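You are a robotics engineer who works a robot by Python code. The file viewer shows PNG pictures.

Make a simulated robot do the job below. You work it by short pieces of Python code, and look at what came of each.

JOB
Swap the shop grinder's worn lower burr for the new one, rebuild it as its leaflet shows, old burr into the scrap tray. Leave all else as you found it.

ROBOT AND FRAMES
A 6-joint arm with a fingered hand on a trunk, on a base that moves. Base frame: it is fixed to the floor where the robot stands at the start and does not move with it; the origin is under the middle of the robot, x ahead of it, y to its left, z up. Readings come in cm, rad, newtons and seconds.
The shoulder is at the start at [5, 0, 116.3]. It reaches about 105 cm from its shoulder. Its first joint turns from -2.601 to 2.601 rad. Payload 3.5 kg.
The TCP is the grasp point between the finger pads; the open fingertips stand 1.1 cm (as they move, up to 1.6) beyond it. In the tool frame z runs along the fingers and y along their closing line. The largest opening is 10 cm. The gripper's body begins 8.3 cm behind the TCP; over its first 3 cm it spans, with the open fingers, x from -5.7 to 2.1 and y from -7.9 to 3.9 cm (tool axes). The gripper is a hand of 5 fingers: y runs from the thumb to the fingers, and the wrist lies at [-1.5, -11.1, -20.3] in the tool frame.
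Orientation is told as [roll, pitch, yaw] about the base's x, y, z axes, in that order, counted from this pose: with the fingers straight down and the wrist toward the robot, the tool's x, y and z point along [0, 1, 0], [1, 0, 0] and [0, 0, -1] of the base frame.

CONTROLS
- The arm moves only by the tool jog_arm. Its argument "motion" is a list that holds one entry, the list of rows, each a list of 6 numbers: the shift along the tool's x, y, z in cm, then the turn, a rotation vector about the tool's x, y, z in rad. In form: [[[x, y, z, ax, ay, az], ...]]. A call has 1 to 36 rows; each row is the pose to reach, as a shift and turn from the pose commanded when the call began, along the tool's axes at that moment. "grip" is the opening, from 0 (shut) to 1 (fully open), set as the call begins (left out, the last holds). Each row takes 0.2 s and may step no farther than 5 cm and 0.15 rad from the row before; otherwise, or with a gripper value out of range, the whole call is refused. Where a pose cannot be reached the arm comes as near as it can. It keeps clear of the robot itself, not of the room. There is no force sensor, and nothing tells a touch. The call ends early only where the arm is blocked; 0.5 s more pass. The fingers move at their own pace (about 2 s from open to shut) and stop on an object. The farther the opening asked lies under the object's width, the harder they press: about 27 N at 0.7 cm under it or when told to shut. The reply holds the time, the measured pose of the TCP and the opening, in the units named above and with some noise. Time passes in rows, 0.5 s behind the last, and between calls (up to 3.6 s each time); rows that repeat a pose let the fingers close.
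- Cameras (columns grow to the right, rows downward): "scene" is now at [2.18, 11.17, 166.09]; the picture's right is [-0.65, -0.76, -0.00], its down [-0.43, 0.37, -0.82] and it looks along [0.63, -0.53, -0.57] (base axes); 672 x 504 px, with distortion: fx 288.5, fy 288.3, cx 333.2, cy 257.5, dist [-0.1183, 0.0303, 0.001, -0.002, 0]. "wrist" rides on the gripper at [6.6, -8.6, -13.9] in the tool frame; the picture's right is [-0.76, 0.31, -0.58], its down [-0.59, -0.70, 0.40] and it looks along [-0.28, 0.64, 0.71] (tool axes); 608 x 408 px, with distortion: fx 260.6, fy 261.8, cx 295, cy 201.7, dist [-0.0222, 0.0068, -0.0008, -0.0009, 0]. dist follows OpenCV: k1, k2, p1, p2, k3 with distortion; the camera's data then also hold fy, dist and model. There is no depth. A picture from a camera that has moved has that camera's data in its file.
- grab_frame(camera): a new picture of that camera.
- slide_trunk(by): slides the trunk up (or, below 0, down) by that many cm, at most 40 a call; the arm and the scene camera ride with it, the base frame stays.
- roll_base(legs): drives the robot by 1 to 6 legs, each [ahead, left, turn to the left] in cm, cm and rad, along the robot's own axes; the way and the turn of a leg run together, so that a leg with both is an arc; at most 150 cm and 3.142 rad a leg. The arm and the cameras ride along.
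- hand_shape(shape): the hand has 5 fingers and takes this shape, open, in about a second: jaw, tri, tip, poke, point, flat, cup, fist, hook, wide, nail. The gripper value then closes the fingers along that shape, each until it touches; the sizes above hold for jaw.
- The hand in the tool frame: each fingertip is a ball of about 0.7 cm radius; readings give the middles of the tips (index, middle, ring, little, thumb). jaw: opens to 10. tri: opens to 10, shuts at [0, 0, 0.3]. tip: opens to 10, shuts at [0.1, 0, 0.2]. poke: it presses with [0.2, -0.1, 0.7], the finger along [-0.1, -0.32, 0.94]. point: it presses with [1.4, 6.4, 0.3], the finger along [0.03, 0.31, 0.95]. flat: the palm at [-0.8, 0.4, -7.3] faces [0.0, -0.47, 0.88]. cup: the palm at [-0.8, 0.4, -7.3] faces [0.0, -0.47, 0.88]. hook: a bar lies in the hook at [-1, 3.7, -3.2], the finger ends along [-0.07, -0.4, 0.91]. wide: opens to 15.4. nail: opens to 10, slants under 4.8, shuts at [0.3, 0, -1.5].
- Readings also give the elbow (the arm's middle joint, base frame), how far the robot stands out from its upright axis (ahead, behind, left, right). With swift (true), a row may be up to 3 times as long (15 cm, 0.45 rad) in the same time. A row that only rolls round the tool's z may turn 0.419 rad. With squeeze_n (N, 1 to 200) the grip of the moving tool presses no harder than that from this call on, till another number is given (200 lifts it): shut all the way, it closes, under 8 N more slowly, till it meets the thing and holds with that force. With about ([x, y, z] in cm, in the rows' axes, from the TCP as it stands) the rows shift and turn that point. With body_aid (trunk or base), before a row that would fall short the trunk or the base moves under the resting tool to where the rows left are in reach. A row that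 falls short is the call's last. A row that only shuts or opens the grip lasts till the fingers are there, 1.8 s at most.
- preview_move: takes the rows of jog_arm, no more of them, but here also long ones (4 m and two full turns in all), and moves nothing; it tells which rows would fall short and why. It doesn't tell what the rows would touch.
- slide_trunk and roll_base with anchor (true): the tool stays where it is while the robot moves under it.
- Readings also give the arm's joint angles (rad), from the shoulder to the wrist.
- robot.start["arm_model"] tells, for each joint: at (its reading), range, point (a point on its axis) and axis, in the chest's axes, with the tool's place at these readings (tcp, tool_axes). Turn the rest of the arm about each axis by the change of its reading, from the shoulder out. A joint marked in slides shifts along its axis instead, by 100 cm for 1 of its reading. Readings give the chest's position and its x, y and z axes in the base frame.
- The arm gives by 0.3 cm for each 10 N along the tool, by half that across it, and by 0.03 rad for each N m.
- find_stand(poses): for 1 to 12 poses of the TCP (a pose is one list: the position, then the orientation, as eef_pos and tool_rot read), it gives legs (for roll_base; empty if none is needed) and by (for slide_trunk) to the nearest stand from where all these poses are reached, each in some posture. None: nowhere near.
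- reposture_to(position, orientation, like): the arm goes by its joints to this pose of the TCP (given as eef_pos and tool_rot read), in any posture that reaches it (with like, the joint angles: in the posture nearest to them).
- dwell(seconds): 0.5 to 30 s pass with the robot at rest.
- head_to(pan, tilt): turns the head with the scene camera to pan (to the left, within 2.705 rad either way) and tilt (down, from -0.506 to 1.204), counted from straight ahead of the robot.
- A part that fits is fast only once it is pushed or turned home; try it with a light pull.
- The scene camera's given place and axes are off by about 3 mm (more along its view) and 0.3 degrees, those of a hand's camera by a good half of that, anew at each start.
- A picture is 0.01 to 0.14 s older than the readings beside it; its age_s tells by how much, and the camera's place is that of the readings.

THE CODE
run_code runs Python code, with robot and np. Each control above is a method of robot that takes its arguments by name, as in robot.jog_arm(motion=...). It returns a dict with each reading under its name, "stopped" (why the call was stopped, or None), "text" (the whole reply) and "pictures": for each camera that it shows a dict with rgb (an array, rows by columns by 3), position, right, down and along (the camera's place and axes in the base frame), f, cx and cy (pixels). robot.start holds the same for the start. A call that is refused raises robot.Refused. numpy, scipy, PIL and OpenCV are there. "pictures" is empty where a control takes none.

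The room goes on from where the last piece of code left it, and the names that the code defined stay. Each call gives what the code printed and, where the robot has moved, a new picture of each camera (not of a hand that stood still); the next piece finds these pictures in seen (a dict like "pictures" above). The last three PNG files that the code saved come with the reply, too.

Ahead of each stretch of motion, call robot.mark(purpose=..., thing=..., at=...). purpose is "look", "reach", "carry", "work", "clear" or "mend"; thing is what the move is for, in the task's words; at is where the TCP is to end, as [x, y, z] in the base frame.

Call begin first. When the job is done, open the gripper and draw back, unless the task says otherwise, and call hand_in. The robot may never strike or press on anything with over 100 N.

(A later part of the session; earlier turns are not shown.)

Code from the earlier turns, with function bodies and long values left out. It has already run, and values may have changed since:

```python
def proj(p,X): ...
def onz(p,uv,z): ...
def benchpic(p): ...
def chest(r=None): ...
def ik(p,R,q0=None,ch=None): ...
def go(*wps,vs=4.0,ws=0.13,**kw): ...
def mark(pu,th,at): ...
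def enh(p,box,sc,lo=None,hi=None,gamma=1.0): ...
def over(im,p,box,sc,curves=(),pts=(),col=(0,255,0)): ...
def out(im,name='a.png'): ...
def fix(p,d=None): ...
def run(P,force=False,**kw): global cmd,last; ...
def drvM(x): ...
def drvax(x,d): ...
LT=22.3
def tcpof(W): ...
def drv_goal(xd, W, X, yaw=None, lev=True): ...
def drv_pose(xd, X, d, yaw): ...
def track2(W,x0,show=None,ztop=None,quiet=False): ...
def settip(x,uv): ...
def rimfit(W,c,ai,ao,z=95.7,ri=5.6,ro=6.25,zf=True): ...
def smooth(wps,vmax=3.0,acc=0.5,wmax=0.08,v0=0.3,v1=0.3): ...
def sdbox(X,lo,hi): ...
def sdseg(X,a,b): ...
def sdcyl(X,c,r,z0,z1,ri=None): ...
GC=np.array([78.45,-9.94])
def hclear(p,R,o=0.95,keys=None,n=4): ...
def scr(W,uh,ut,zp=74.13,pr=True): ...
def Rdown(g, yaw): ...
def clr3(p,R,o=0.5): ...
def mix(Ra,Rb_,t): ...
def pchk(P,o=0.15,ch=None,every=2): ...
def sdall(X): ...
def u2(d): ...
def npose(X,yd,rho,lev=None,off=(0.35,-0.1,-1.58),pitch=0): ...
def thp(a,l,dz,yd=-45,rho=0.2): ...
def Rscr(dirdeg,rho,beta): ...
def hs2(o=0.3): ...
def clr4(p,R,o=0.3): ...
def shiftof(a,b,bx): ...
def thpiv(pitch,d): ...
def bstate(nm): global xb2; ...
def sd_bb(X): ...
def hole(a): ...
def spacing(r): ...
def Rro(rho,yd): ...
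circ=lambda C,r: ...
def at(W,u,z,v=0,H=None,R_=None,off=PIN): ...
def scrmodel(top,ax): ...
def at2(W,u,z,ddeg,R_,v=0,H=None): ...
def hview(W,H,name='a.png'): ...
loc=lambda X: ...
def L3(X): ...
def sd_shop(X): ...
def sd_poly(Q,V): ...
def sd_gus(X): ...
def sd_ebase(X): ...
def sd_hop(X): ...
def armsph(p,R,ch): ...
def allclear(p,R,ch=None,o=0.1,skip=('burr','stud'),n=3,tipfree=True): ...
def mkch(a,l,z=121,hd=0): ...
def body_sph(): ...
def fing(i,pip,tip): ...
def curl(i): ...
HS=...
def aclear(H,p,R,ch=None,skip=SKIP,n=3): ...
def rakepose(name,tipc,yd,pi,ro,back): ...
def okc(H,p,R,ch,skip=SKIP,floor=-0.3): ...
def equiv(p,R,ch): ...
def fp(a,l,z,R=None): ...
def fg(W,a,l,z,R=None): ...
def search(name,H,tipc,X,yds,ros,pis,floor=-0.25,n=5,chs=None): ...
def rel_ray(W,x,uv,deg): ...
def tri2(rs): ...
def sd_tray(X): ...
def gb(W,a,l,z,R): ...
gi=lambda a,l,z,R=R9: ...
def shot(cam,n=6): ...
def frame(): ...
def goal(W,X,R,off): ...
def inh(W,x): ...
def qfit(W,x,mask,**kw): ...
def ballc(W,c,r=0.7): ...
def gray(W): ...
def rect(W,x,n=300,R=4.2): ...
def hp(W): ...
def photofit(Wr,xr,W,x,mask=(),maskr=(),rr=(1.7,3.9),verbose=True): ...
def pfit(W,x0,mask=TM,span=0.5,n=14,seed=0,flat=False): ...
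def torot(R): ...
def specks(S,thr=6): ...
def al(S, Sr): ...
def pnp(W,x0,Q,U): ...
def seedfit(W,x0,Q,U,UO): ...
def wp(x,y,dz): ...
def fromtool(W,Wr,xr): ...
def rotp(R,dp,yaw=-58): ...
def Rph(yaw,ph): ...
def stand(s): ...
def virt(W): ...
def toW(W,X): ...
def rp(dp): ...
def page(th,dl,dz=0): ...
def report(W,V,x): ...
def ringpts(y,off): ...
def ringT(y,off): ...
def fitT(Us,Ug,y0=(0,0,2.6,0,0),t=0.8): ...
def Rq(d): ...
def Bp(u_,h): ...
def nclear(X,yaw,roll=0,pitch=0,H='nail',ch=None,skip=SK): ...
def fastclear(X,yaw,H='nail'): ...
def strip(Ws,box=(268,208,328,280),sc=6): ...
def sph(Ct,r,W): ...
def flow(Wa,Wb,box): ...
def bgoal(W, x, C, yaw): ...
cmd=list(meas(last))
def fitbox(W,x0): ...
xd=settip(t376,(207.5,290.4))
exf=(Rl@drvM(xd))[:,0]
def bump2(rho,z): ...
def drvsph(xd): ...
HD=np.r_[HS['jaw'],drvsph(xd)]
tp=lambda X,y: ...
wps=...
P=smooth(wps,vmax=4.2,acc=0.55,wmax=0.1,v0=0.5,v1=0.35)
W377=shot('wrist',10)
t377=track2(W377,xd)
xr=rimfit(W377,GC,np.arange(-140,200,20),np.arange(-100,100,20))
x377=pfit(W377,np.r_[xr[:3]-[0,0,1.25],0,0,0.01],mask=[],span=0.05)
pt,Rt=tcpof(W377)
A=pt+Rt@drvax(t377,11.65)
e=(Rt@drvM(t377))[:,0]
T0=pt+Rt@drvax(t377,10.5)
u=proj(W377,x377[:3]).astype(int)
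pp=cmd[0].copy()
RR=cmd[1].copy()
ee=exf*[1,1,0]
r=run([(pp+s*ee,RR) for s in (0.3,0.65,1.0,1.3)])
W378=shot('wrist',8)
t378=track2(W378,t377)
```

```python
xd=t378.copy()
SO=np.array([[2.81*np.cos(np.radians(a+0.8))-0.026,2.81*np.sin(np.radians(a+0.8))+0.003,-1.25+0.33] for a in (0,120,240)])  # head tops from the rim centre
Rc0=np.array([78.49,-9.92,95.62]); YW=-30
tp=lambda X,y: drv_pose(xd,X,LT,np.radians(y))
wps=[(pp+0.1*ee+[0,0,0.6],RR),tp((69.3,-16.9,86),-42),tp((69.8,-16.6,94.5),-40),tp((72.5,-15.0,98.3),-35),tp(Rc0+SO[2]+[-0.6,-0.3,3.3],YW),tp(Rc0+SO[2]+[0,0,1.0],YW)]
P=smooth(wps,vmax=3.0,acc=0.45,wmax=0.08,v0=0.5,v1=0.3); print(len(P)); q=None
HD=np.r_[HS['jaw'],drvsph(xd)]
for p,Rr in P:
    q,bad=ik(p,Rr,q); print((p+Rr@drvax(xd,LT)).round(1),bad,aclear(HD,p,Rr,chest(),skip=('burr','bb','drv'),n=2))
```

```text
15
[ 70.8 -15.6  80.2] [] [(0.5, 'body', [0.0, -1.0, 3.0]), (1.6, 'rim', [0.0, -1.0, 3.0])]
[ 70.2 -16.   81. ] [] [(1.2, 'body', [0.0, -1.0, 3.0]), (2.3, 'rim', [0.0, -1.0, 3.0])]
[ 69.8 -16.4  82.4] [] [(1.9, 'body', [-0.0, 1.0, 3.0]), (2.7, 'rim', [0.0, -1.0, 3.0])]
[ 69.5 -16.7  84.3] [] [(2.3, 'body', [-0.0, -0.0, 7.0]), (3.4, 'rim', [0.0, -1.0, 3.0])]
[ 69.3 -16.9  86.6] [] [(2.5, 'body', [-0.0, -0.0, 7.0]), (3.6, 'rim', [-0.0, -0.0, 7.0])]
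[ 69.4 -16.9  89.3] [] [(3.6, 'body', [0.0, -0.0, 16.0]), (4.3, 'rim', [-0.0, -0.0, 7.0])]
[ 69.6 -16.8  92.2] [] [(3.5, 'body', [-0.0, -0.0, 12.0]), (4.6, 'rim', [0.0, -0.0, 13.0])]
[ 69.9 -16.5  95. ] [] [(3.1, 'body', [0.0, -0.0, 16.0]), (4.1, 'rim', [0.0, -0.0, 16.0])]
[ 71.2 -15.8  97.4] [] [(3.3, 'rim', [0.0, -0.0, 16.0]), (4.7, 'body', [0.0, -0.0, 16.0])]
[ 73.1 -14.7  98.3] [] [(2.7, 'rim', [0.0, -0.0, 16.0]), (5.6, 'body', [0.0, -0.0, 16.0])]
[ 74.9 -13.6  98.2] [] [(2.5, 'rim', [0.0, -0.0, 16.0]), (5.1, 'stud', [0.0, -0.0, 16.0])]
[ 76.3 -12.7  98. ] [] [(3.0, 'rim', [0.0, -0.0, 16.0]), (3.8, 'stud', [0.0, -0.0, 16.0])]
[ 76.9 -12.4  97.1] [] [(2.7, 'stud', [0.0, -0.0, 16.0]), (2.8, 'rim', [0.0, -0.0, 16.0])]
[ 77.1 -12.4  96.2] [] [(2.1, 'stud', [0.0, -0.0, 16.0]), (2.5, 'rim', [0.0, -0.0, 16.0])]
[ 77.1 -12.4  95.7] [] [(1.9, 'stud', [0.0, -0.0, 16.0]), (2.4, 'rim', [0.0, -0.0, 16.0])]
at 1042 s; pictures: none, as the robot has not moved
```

```python
mark('carry','power driver',P[-1][0])
r=run(P); print(r['fingertips'])
W379=shot('wrist',16); t379=track2(W379,xd,'b.png')
def rim2(W,show=None):
    # rim fit that leaves out what the driver and hand hide
    from matplotlib.path import Path
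    return None
def vis(W,r_,angs,z):
    U=proj(W,np.array([[78.49+r_*np.cos(np.radians(a)),-9.92+r_*np.sin(np.radians(a)),z] for a in angs]))
    ok=(U[:,0]<226)|((U[:,1]<238)&(U[:,0]<262)); ok&=~((abs(U[:,1]-(288-(U[:,0]-203)*0.22))<7)&(U[:,0]>196)); return np.array(angs)[ok]
def rimd(W): 
    A=np.arange(0,360,10); return rimfit(W,(78.49,-9.92),vis(W,5.6,A,95.6),vis(W,6.25,A,95.6),ri=5.61,ro=6.22)
xr=rimd(W379)
b1=np.array((135,215,265,335))
pt,Rt=tcpof(W379); tw=pt+Rt@drvax(t379,LT); print(tw,tw-(xr[:3]+SO[2]),(Rt@drvM(t379))[:,2])
out(over(enh(W379,b1,9,gamma=0.7),W379,b1,9,[circ(xr[:3],5.61),circ(xr[:3],6.22)],pts=[tw]+list(xr[:3]+SO)),'a.png')
```

```text
t 1045.3 pos [ 78.156 -11.713 111.97 ] err [ 0.019  0.043 -0.032] rerr [ 2.  3. -4.] gap 2.87 q [-0.536, 1.777, 0.0, 0.129, -0.569, -1.532, 1.005]
[[0.64, 2.43, 0.41], [-1.22, 2.46, 0.5], [-2.76, 2.19, 0.2], [-4.22, 2.14, -1.14], [-0.05, -2.48, 0.29]]
drv [-1.484 -0.823 -5.805 -0.031  0.077  0.211] n [16, 8, 10] mad 0.2 tip [ 0.138  0.036 16.419] [205.27  288.004]
rim [78.447 -9.983 95.591] 0.34
 ri [5.62 5.58 5.61 5.63 5.61 5.59 5.54 5.61 5.58 5.61 5.58 5.61 5.62 5.66 5.61 5.63 5.59 5.6  5.61 5.59 5.59 5.58 5.6  5.61 5.6  5.61 5.58 5.6  5.6
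 5.61 5.62]
 ro [6.23 6.23 6.26 6.36 6.23 6.22 6.23 6.21 6.24 6.23 6.22 6.21 6.23 6.23 6.22 6.21 6.19 6.21 6.32 6.33 6.31 6.21 6.25 6.22 6.21 6.23 6.2  6.22 6.23]
[ 77.041 -12.647  95.687] [-0.009 -0.214  1.016] [0.006 0.011 1.   ]
at 1045 s; pictures: scene, wrist, b.png, a.png
```

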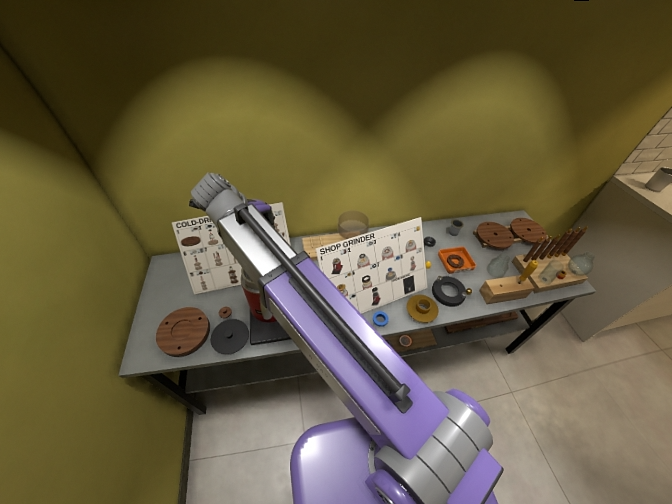

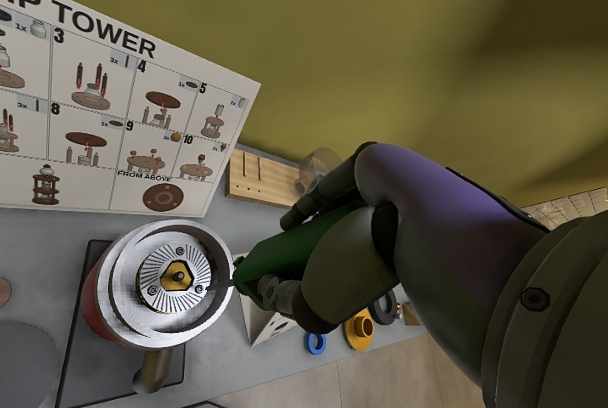

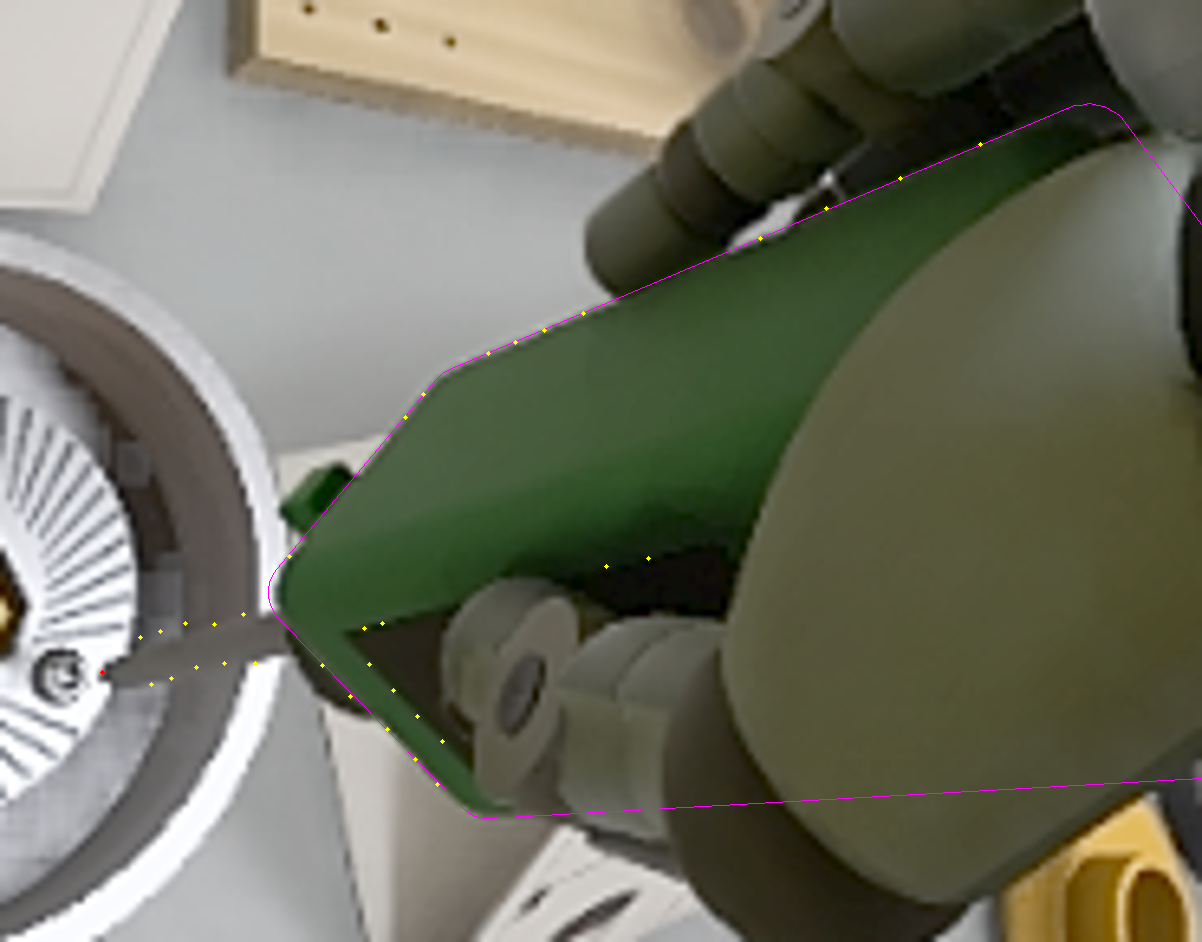

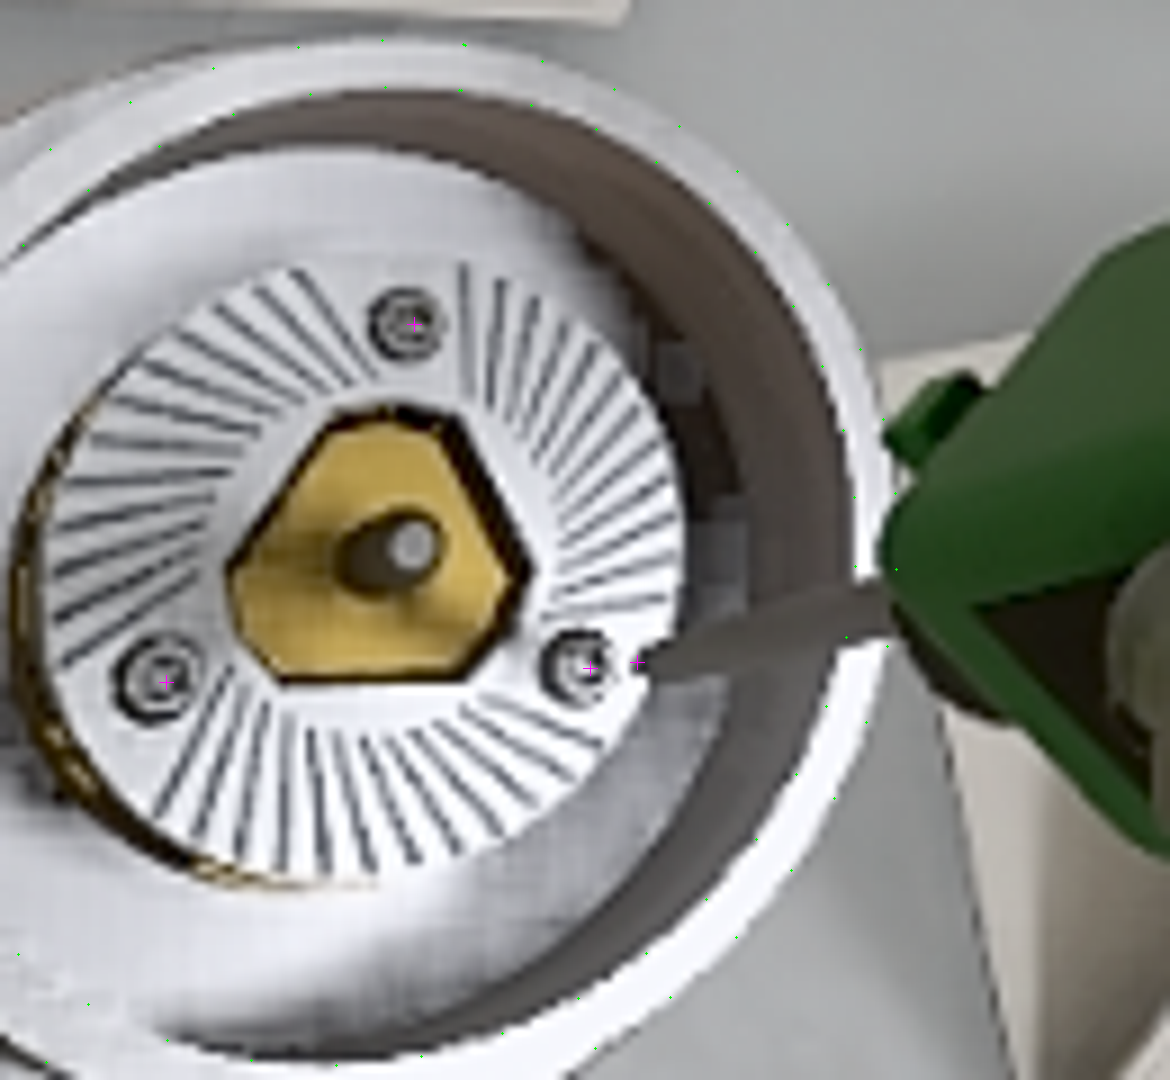

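```python
xd=settip(t379,(205.2,288.2))
def tipview(Ws,half=(14,12,22,12),sc=16,name='a.png',pts=None):
    ims=[]
    for i,W in enumerate(Ws):
        u_=np.array([205,288]); bx=np.array((u_[0]-half[0],u_[1]-half[1],u_[0]+half[2],u_[1]+half[3])); im=enh(W,bx,sc,gamma=0.8)
        ims.append(over(im,W,bx,sc,pts=pts[i]) if pts else im)
    n=2 if len(ims)>1 else 1
    while len(ims)%n: ims.append(0*ims[0])
    out(np.vstack([np.hstack(ims[i:i+n]) for i in range(0,len(ims),n)]),name)
X=xr[:3]+SO[2]+[0.0,0.03,0]
g=drv_goal(xd,W379,X+[0,0,0.12]); print(g[0]-cmd[0])
mark('reach','first burr screw',g[0])
r=go((g[0]+[0,0,0.35],g[1]),(g[0],g[1]))
W380=shot('wrist',16); t380=track2(W380,xd); xr=rimd(W380); X=xr[:3]+SO[2]
pt,Rt=tcpof(W380); tw=pt+Rt@drvax(t380,LT); print(tw-X,(Rt@drvM(t380))[:,2])
tipview([W379,W380],pts=[[],[tw,X]])
```

```text
[-0.088  0.067 -0.881]
t 1046.0 pos [ 78.101 -11.74  111.15 ] err [ 0.052 -0.051  0.029] rerr [ 2.  1. -4.] gap 2.87 q [-0.536, 1.765, 0.0, 0.124, -0.569, -1.511, 1.019]
drv [-1.547 -0.728 -5.783 -0.019  0.081  0.205] n [17, 7, 10] mad 0.13 tip [ 0.206 -0.112 16.439] [203.998 288.943]
rim [78.469 -9.923 95.557] 0.37
 ri [5.64 5.61 5.61 5.61 5.62 5.59 5.65 5.51 5.63 5.61 5.62 5.62 5.61 5.58 5.61 5.69 5.62 5.6  5.61 5.6  5.61 5.59 5.57 5.6  5.6  5.6  5.62 5.61 5.62]
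 ro [6.23 6.2  6.2  6.35 6.23 6.21 6.21 6.21 6.2  6.23 6.2  6.22 6.22 6.21 6.22 6.22 6.16 6.19 6.22 6.33 6.32 6.23 6.23 6.23 6.2  6.22 6.24]
[-0.024  0.035  0.25 ] [ 0.002 -0.007  1.   ]
at 1046 s; pictures: scene, wrist, a.png
```

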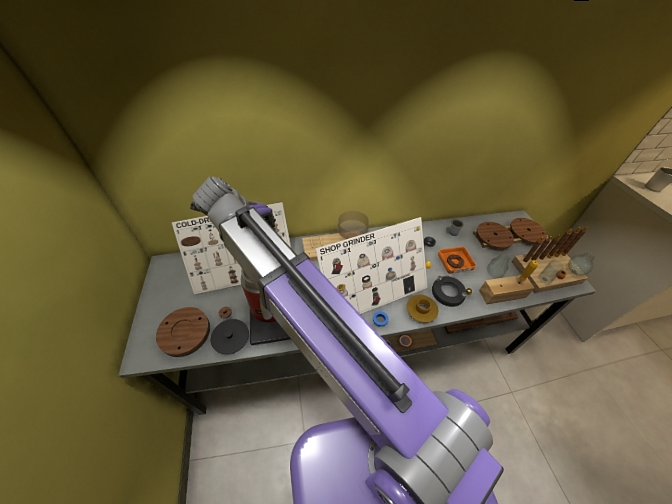

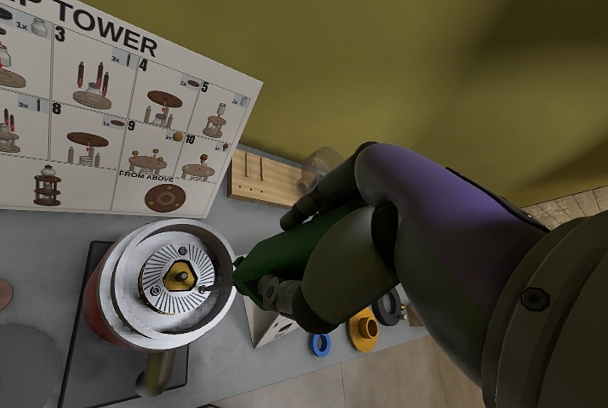

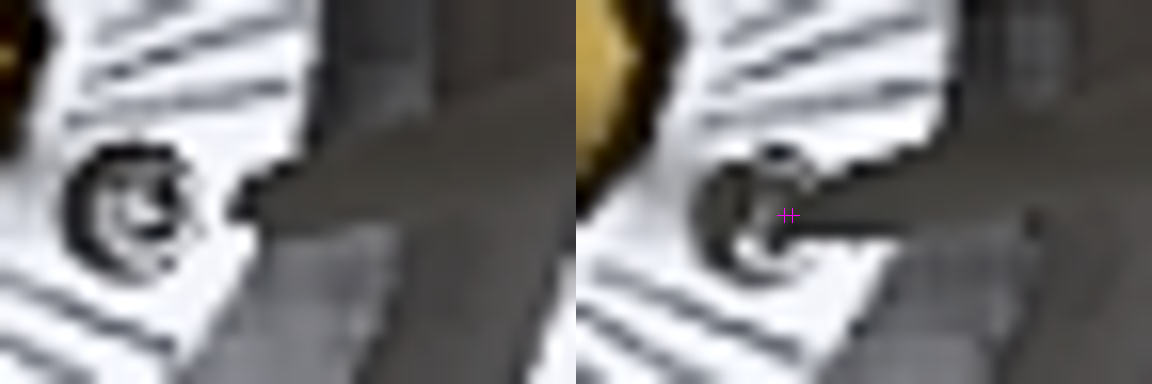

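```python
def drive(h,dxy=(0,0),n=10,extra=2):
    # h: tip height over the loose head now
    p_=cmd[0]+[dxy[0],dxy[1],0]; R_=cmd[1].copy(); z0=-h
    zs=[z0+0.05,z0-0.3,z0-0.75,z0-1.15]+[z0-1.15-0.4*(i+1)/n for i in range(n)]+[z0-1.55]*extra
    return run([(p_+[0,0,z],R_) for z in zs])
mark('work','first burr screw',cmd[0]-[0,0,1.8])
pz0=cmd[0].copy()
r=drive(0.25,(0.02,-0.02)); print(r['fingertips'])
W381=shot('wrist',12); t381=track2(W381,t380); xr=rimd(W381); X=xr[:3]+SO[2]
pt,Rt=tcpof(W381); tw=pt+Rt@drvax(t381,LT); print(tw-X,(Rt@drvM(t381))[:,2])
tipview([W380,W381])
out(enh(W381,(135,185,375,340),5,gamma=0.7),'b.png')
```

```text
t 1049.3 pos [ 77.976 -11.809 110.35 ] err [-0.094 -0.1    1.029] rerr [-3. -6.  6.] gap 3.15 q [-0.539, 1.747, 0.0, 0.122, -0.576, -1.492, 1.023]
[[0.63, 2.31, 0.38], [-1.06, 2.49, 0.52], [-2.69, 2.39, 0.1], [-4.22, 2.14, -1.14], [-0.38, -2.5, 0.26]]
drv [-1.745 -0.465 -5.769 -0.009  0.089  0.151] n [14, 6, 10] mad 0.15 tip [ 0.214 -0.117 16.442] [203.897 288.951]
rim [78.483 -9.953 95.633] 0.44
 ri [5.64 5.61 5.61 5.61 5.6  5.6  5.53 5.58 5.62 5.6  5.61 5.59 5.63 5.68 5.63 5.7  5.6  5.59 5.59 5.59 5.59 5.57 5.57 5.58 5.6  5.6  5.62 5.62]
 ro [6.36 6.27 6.19 6.27 6.22 6.22 6.23 6.2  6.22 6.22 6.21 6.21 6.21 6.22 6.22 6.22 6.26 6.23 6.12 6.32 6.29 6.22 6.22 6.2  6.21 6.2  6.37]
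[ 0.053 -0.044 -0.719] [ 0.001 -0.017  1.   ]
at 1051 s; pictures: scene, wrist, a.png, b.png
```

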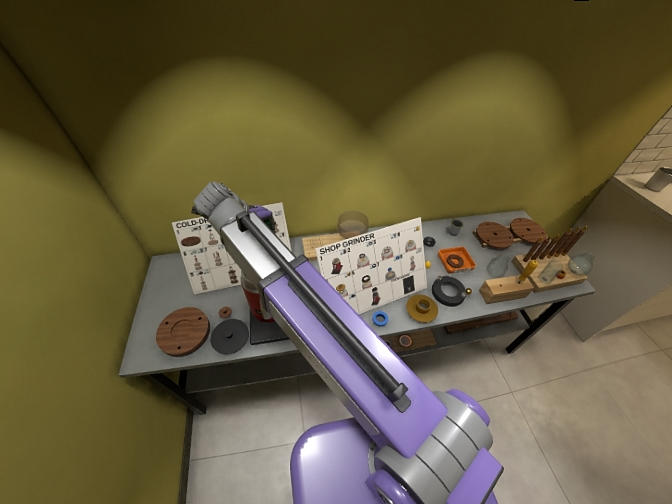

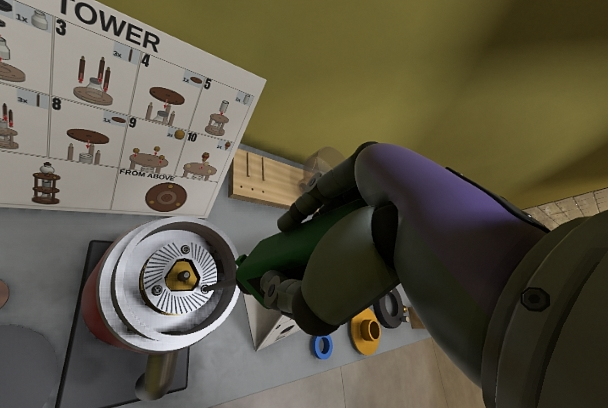

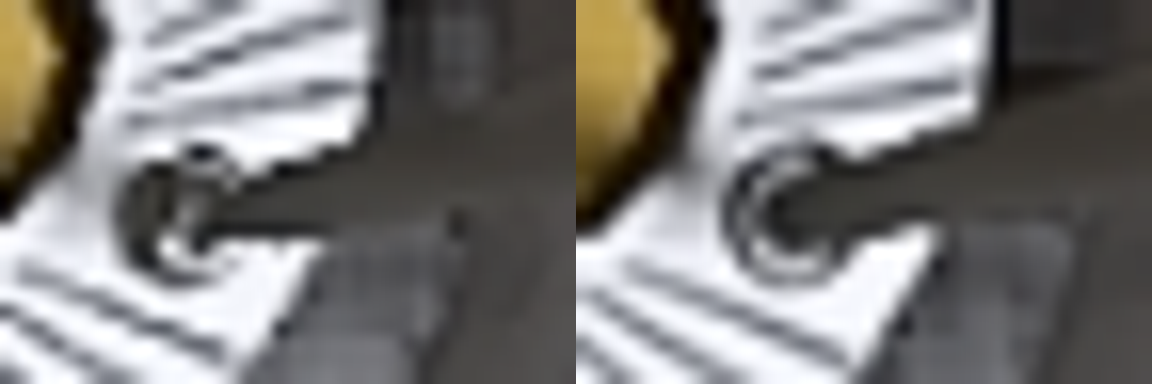

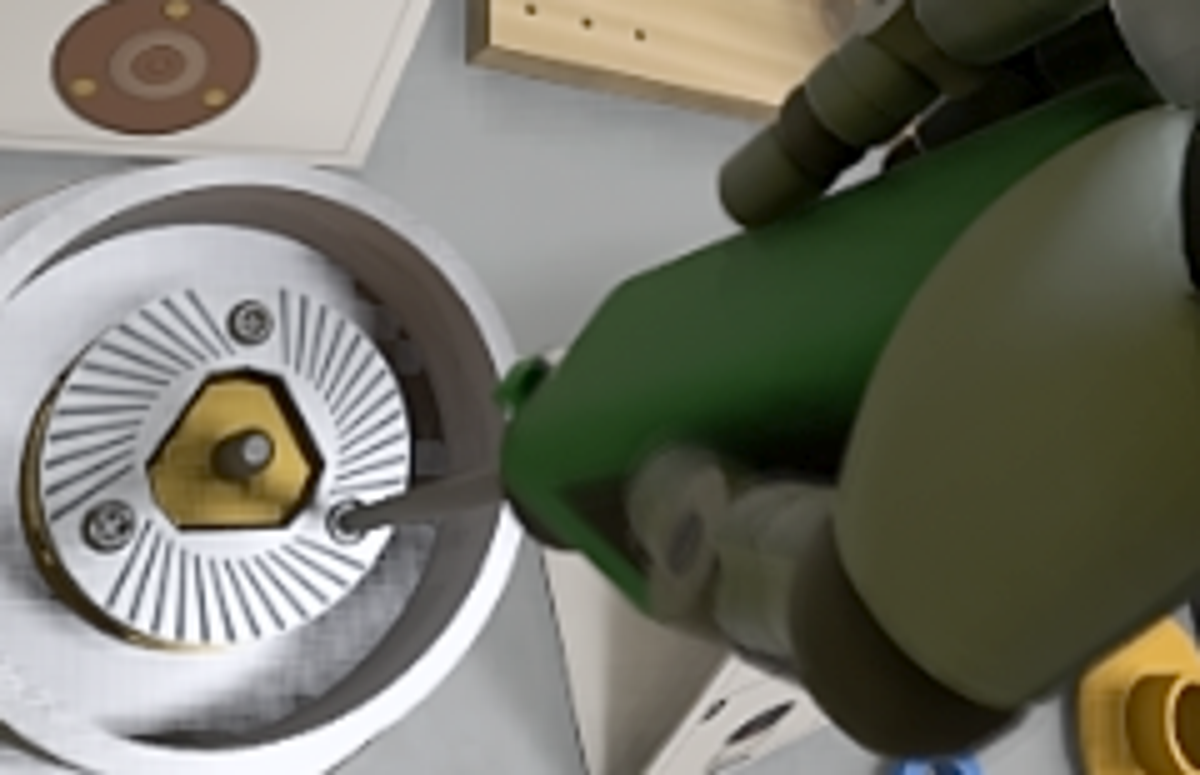

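```python
pp=cmd[0].copy(); RR=cmd[1].copy()
mark('clear','first burr screw',pp+[0,0,3.5])
r=run([(pp+[0,0,z],RR) for z in (0.6,1.2,1.9,2.7,3.3)]); print(r['fingertips'])
W382=shot('wrist',16); t382=track2(W382,t381,'b.png'); xr=rimd(W382)
pt,Rt=tcpof(W382); tw=pt+Rt@drvax(t382,LT); print(tw-xr[:3]-SO[2],(Rt@drvM(t382))[:,2])
b1=np.array((135,240,235,325))
out(np.hstack([enh(W,b1,7.5,gamma=0.8) for W in (W379,W382)]),'a.png')
```

```text
t 1052.4 pos [ 78.093 -11.784 112.48 ] err [ 0.024 -0.075 -0.141] rerr [-2. -0.  1.] gap 2.81 q [-0.538, 1.785, 0.0, 0.126, -0.569, -1.529, 1.004]
[[0.62, 2.07, 0.36], [-1.26, 2.73, 0.49], [-2.8, 2.39, 0.06], [-4.25, 2.04, -1.05], [0.31, -2.2, 0.28]]
drv [-1.73  -0.306 -5.788  0.009  0.097  0.295] n [16, 9, 10] mad 0.11 tip [ 0.425 -0.179 16.408] [202.083 288.467]
rim [78.411 -9.933 95.652] 0.36
 ri [5.61 5.61 5.6  5.6  5.61 5.6  5.53 5.61 5.6  5.63 5.59 5.7  5.62 5.62 5.64 5.63 5.61 5.59 5.59 5.6  5.57 5.58 5.62 5.58 5.57 5.61 5.58 5.64 5.62
 5.61 5.61 5.6  5.59]
 ro [6.24 6.27 6.22 6.36 6.2  6.21 6.21 6.2  6.22 6.2  6.21 6.21 6.23 6.22 6.22 6.22 6.19 6.21 6.16 6.33 6.34 6.24 6.23 6.25 6.23 6.22 6.24 6.22 6.21]
[0.006 0.258 1.565] [ 0.012 -0.031  0.999]
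at 1052 s; pictures: scene, wrist, b.png, a.png
```

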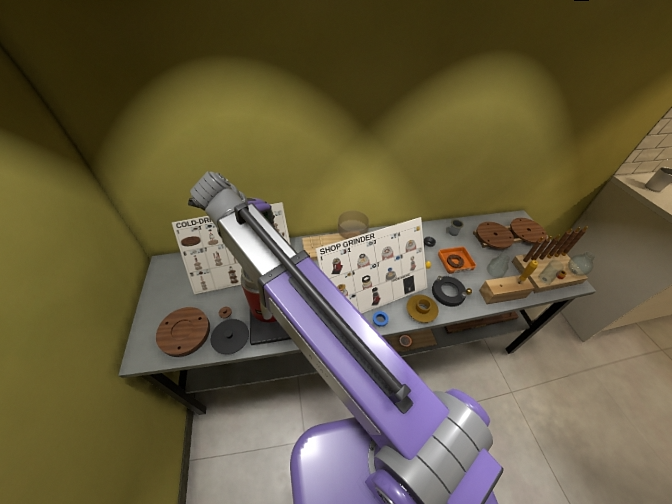

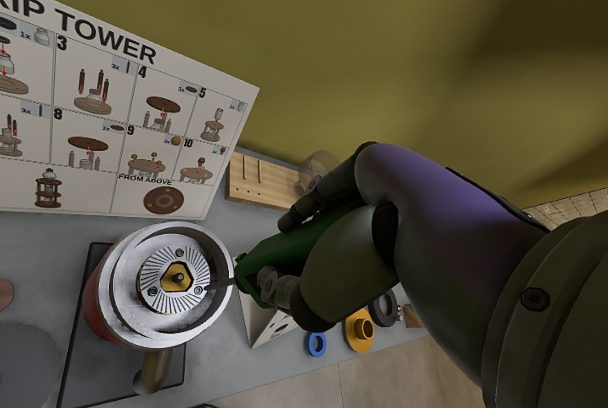

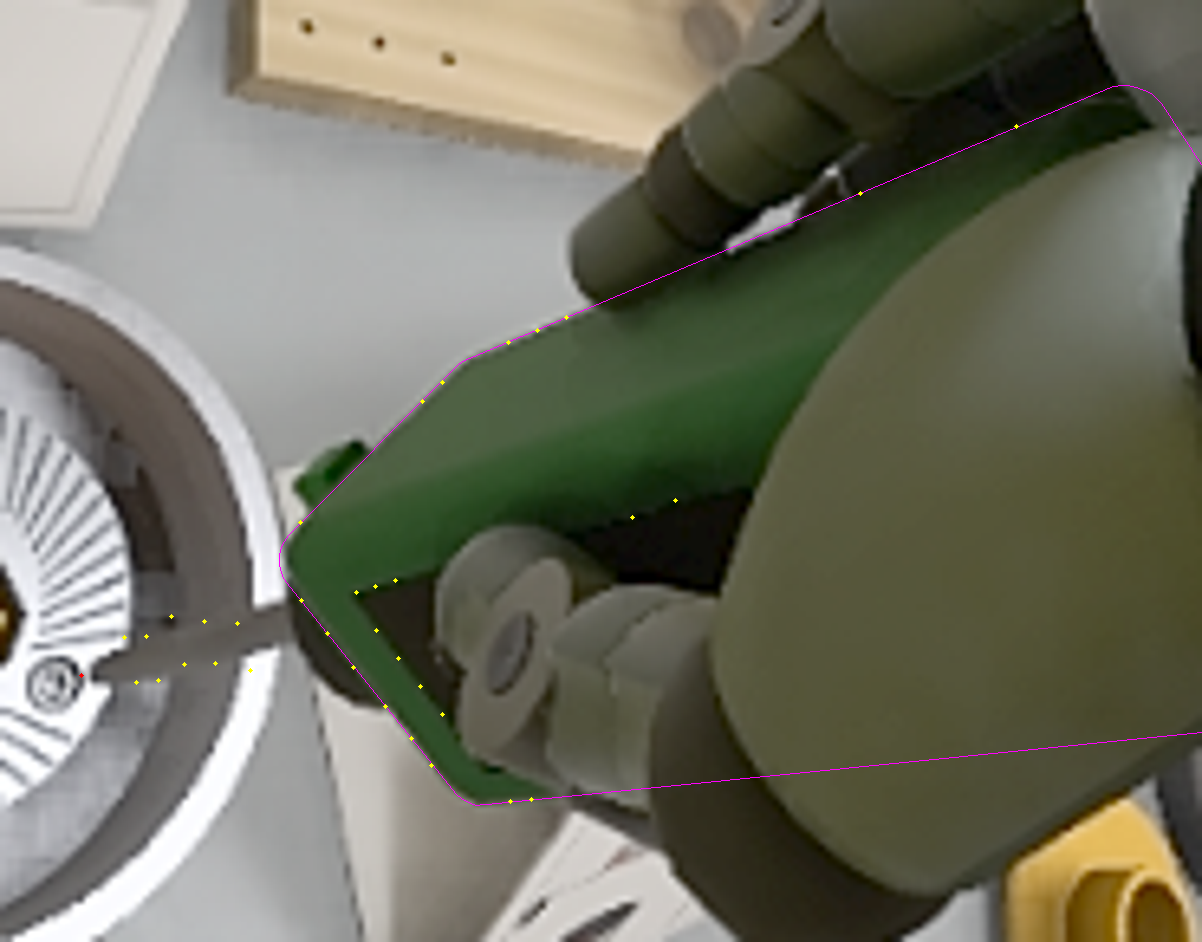

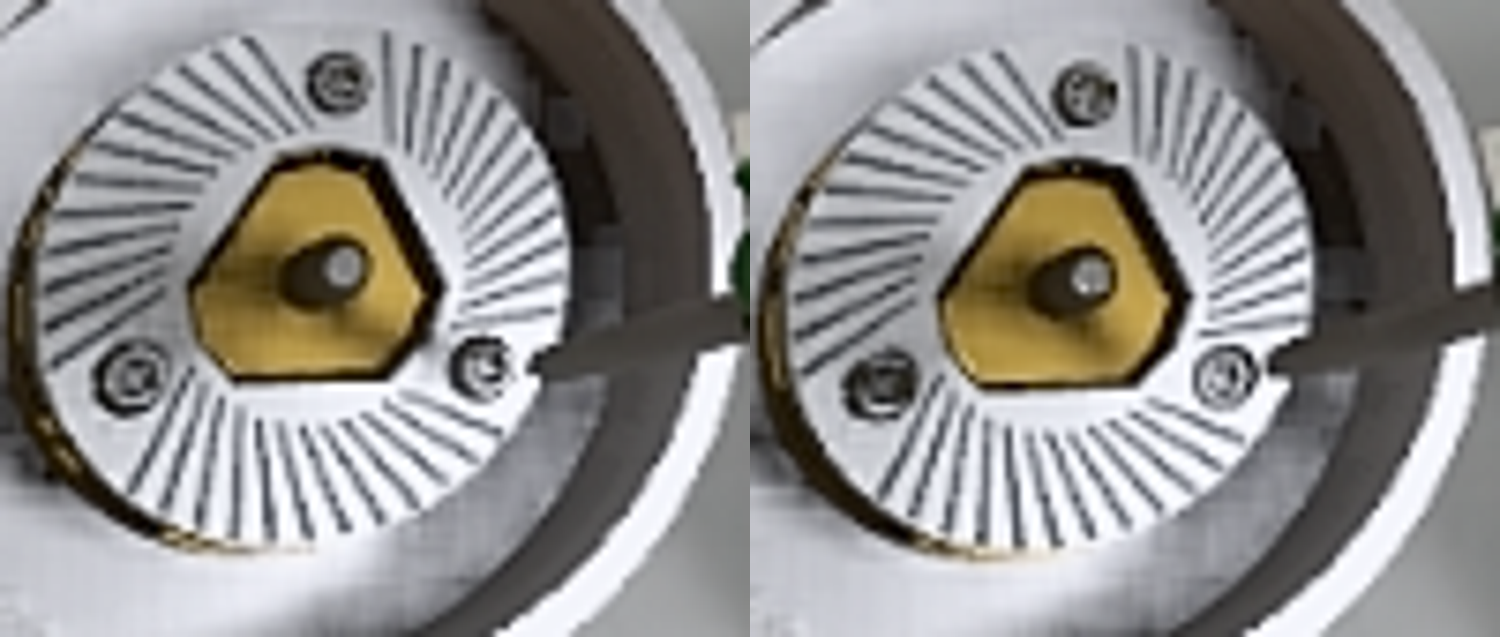

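```python
tipview([W382],name='b.png',sc=24,pts=[[tw]])
xd=settip(t382,(203.2,288.6))
X=xr[:3]+SO[0]
g=drv_goal(xd,W382,X+[0,0,0.45],yaw=np.radians(-30)); g1=drv_goal(xd,W382,X+[-1.2,-1.2,1.9],yaw=np.radians(-30))
mark('reach','second burr screw',g[0])
r=run(smooth([g1,(g[0]+[0,0,0.6],g[1]),g],vmax=1.5,acc=0.3,wmax=0.04,v0=0.4,v1=0.25))
W383=shot('wrist',16); t383=track2(W383,xd); xr=rimd(W383); X=xr[:3]+SO[0]
pt,Rt=tcpof(W383); tw=pt+Rt@drvax(t383,LT); print(tw-X,(Rt@drvM(t383))[:,2])
tipview([W383,W383],pts=[[],[tw,X]])
```

```text
t 1054.2 pos [ 81.997  -8.907 111.65 ] err [-0.044  0.067  0.143] rerr [2. 1. 1.] gap 2.87 q [-0.55, 1.752, 0.0, 0.173, -0.595, -1.506, 1.028]
drv [-1.799 -0.487 -5.947 -0.01   0.102  0.227] n [14, 9, 10] mad 0.1 tip [ 0.427  0.002 16.236] [203.441 286.714]
rim [78.514 -9.902 95.642] 0.33
 ri [5.62 5.58 5.59 5.62 5.62 5.62 5.62 5.59 5.6  5.58 5.58 5.59 5.59 5.7  5.62 5.62 5.6  5.56 5.59 5.58 5.6  5.6  5.62]
 ro [6.18 6.22 6.23 6.22 6.31 6.19 6.23 6.23 6.21 6.21 6.24 6.23 6.23 6.21 6.2  6.22 6.24 6.32 6.23 6.23 6.23 6.23 6.23]
[0.201 0.225 0.775] [-0.016 -0.006  1.   ]
at 1054 s; pictures: scene, wrist, b.png, a.png
```

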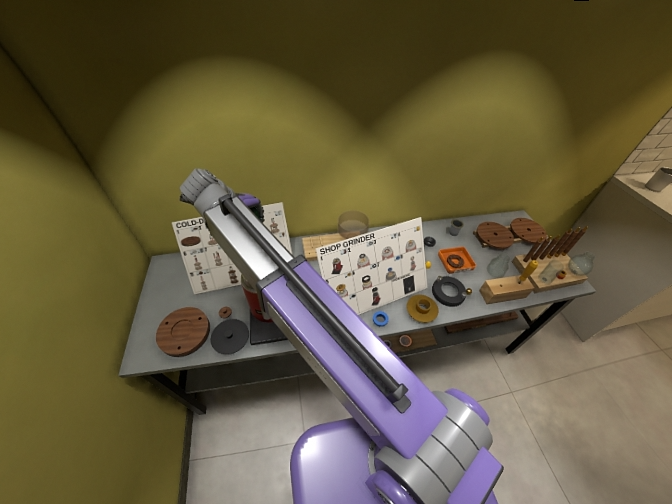

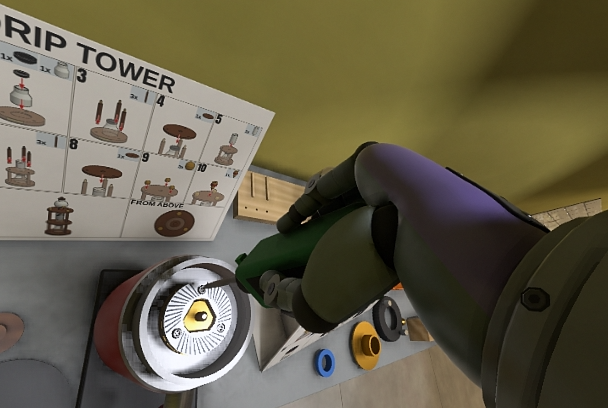

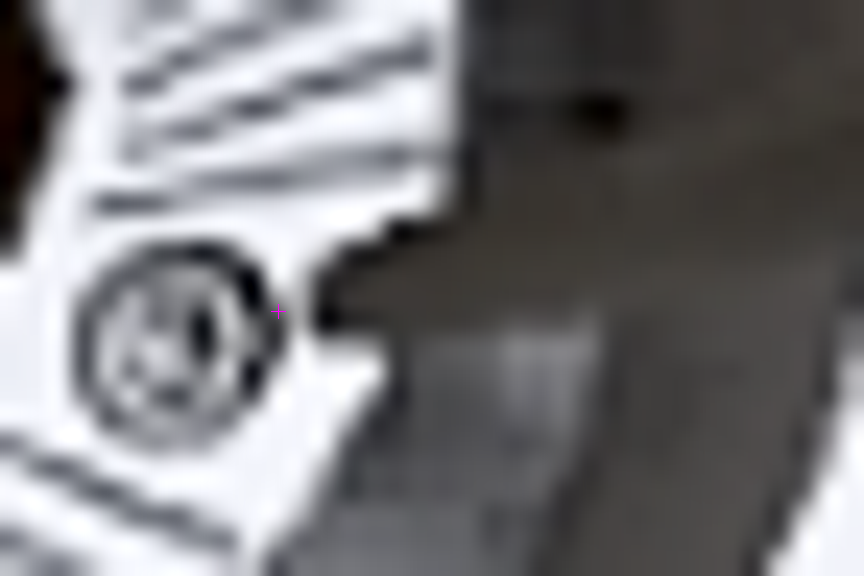

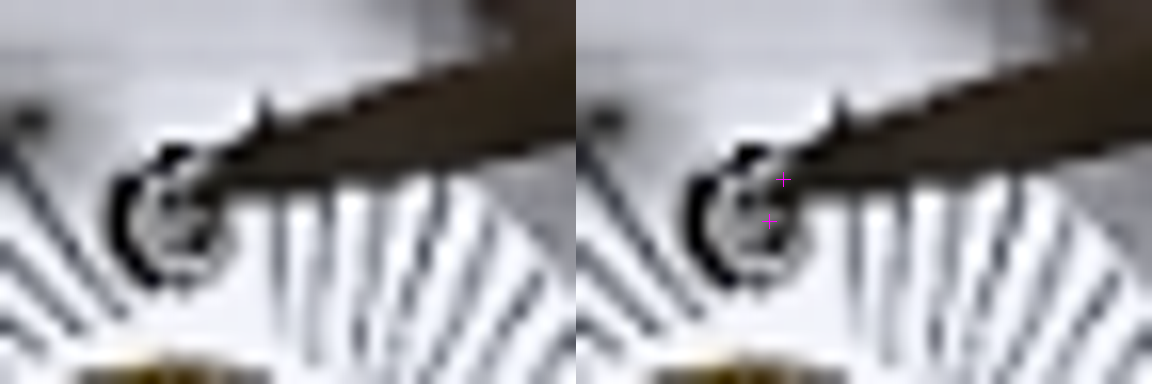

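```python
t383=track2(W383,t383,ztop=-5.65)
xd=settip(t383,(203.0,287.0))
X=onz(W383,(202.0,289.1),xr[2]+SO[0][2]-0.04); print(X-xr[:3]-SO[0])
g=drv_goal(xd,W383,X+[0,0,0.15],lev=False); print(g[0]-cmd[0])
r=go((g[0]+[0,0,0.25],g[1]),(g[0],g[1]))
W384=shot('wrist',16); t384=track2(W384,xd); xr=rimd(W384); X=xr[:3]+SO[0]
pt,Rt=tcpof(W384); tw=pt+Rt@drvax(t384,LT); print(tw-X,(Rt@drvM(t384))[:,2],pt+Rt@drvax(xd,LT)-X)
tipview([W384,W384],pts=[[],[tw,X]])
```

```text
drv [-1.795 -0.485 -5.92  -0.012  0.101  0.227] n [14, 9, 10] mad 0.09 tip [ 0.401  0.028 16.266] [203.675 286.659]
[ 0.027  0.053 -0.04 ]
[-0.146 -0.209 -0.638]
t 1055.1 pos [ 82.062  -9.127 110.92 ] err [0.168 0.055 0.051] rerr [2. 1. 1.] gap 2.88 q [-0.548, 1.744, 0.0, 0.169, -0.595, -1.497, 1.031]
drv [-1.815 -0.457 -5.933 -0.01   0.103  0.215] n [15, 9, 10] mad 0.12 tip [ 0.43   0.016 16.248] [203.444 286.607]
rim [78.469 -9.894 95.672] 0.36
 ri [5.61 5.64 5.62 5.51 5.62 5.61 5.64 5.6  5.58 5.6  5.59 5.58 5.61 5.63 5.68 5.63 5.59 5.57 5.6  5.59 5.57 5.6  5.62]
 ro [6.26 6.32 6.19 6.22 6.28 6.2  6.2  6.22 6.22 6.2  6.23 6.23 6.23 6.22 6.21 6.21 6.24 6.32 6.24 6.22 6.2  6.2  6.23]
[0.103 0.063 0.128] [-0.015 -0.006  1.   ] [0.064 0.105 0.113]
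at 1055 s; pictures: scene, wrist, a.png
```

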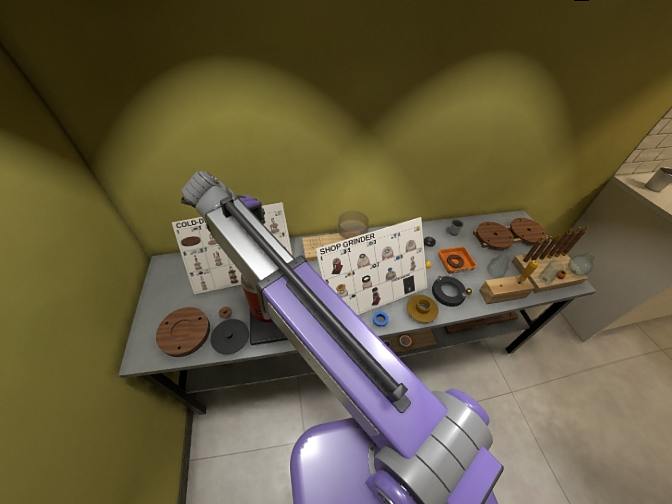

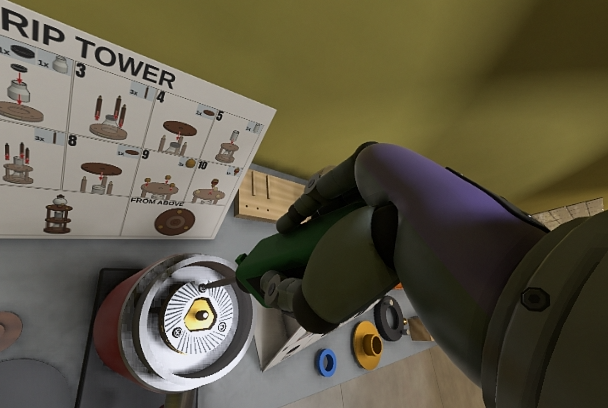

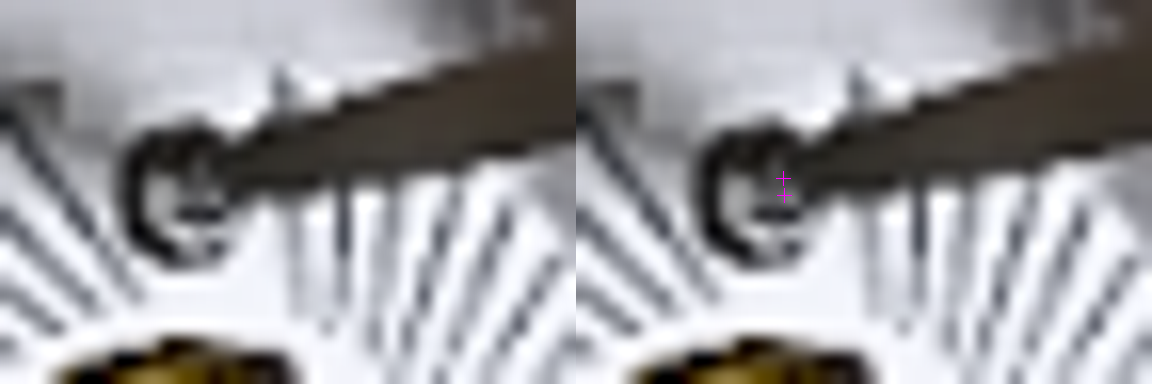

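```python
mark('work','second burr screw',cmd[0]-[0,0,1.7])
r=drive(0.17,(-0.07,-0.04),n=10,extra=6); print(r['fingertips'])
f1=robot.grab_frame(camera='wrist')
pp=cmd[0].copy(); RR=cmd[1].copy()
mark('clear','second burr screw',pp+[0,0,3.5])
r=run([(pp+[0,0,z],RR) for z in (0.6,1.2,1.9,2.7,3.3)],force=True); print(r['fingertips'])
Wf=fix(benchpic(f1['pictures']['wrist'])); tf=track2(Wf,t384); xf=rimd(Wf); pt,Rt=tcpof(Wf); print('tip at stall',pt+Rt@drvax(tf,LT)-xf[:3]-SO[0])
W385=shot('wrist',16); t385=track2(W385,tf,'b.png'); xr=rimd(W385)
pt,Rt=tcpof(W385); tw=pt+Rt@drvax(t385,LT); print(tw-xr[:3]-SO[0],(Rt@drvM(t385))[:,2])
tipview([W383,Wf,W385,W385],pts=[[],[],[],[tw]])
```

```text
t 1059.4 pos [ 81.844  -9.307 110.06 ] err [ 0.02  -0.084  0.911] rerr [-0. -3. -0.] gap 2.93 q [-0.548, 1.728, 0.0, 0.168, -0.599, -1.482, 1.038]
[[0.77, 1.87, 0.31], [-1.35, 2.64, 0.56], [-2.77, 2.25, 0.13], [-4.25, 2.03, -1.09], [0.3, -2.09, 0.1]]
t 1061.0 pos [ 81.91   -9.141 112.47 ] err [0.085 0.081 0.021] rerr [-1.  2. -0.] gap 2.79 q [-0.548, 1.768, 0.0, 0.171, -0.595, -1.518, 1.019]
[[0.77, 1.87, 0.31], [-1.35, 2.64, 0.56], [-2.77, 2.25, 0.13], [-4.25, 2.03, -1.09], [0.43, -1.96, 0.15]]
drv [-1.909 -0.348 -6.048  0.003  0.113  0.263] n [16, 7, 10] mad 0.1 tip [ 0.581 -0.077 16.111] [202.234 286.471]
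rim [78.501 -9.938 95.721] 0.39
 ri [5.58 5.6  5.61 5.49 5.62 5.61 5.62 5.6  5.61 5.59 5.58 5.57 5.6  5.69 5.61 5.62 5.6  5.6  5.57 5.57 5.58 5.6  5.6 ]
 ro [6.23 6.32 6.23 6.22 6.27 6.26 6.22 6.23 6.23 6.23 6.23 6.21 6.23 6.22 6.22 6.21 6.21 6.31 6.25 6.23 6.25 6.2 ]
tip at stall [ 0.009  0.092 -0.655]
drv [-1.923 -0.393 -5.928  0.     0.124  0.327] n [16, 7, 10] mad 0.12 tip [ 0.788  0.046 16.202] [200.956 284.66 ]
rim [78.377 -9.963 95.726] 0.3
 ri [5.62 5.58 5.58 5.63 5.63 5.56 5.61 5.61 5.59 5.61 5.59 5.53 5.63 5.62 5.61 5.62 5.6  5.6  5.6  5.6  5.58 5.56 5.61 5.58 5.62]
 ro [6.21 6.25 6.23 6.23 6.24 6.22 6.22 6.23 6.22 6.23 6.22 6.23 6.24 6.22 6.23 6.19 6.19 6.32 6.27 6.23 6.24 6.23 6.22 6.23]
[0.174 0.258 1.663] [-0.025 -0.026  0.999]
at 1061 s; pictures: scene, wrist, b.png, a.png
```

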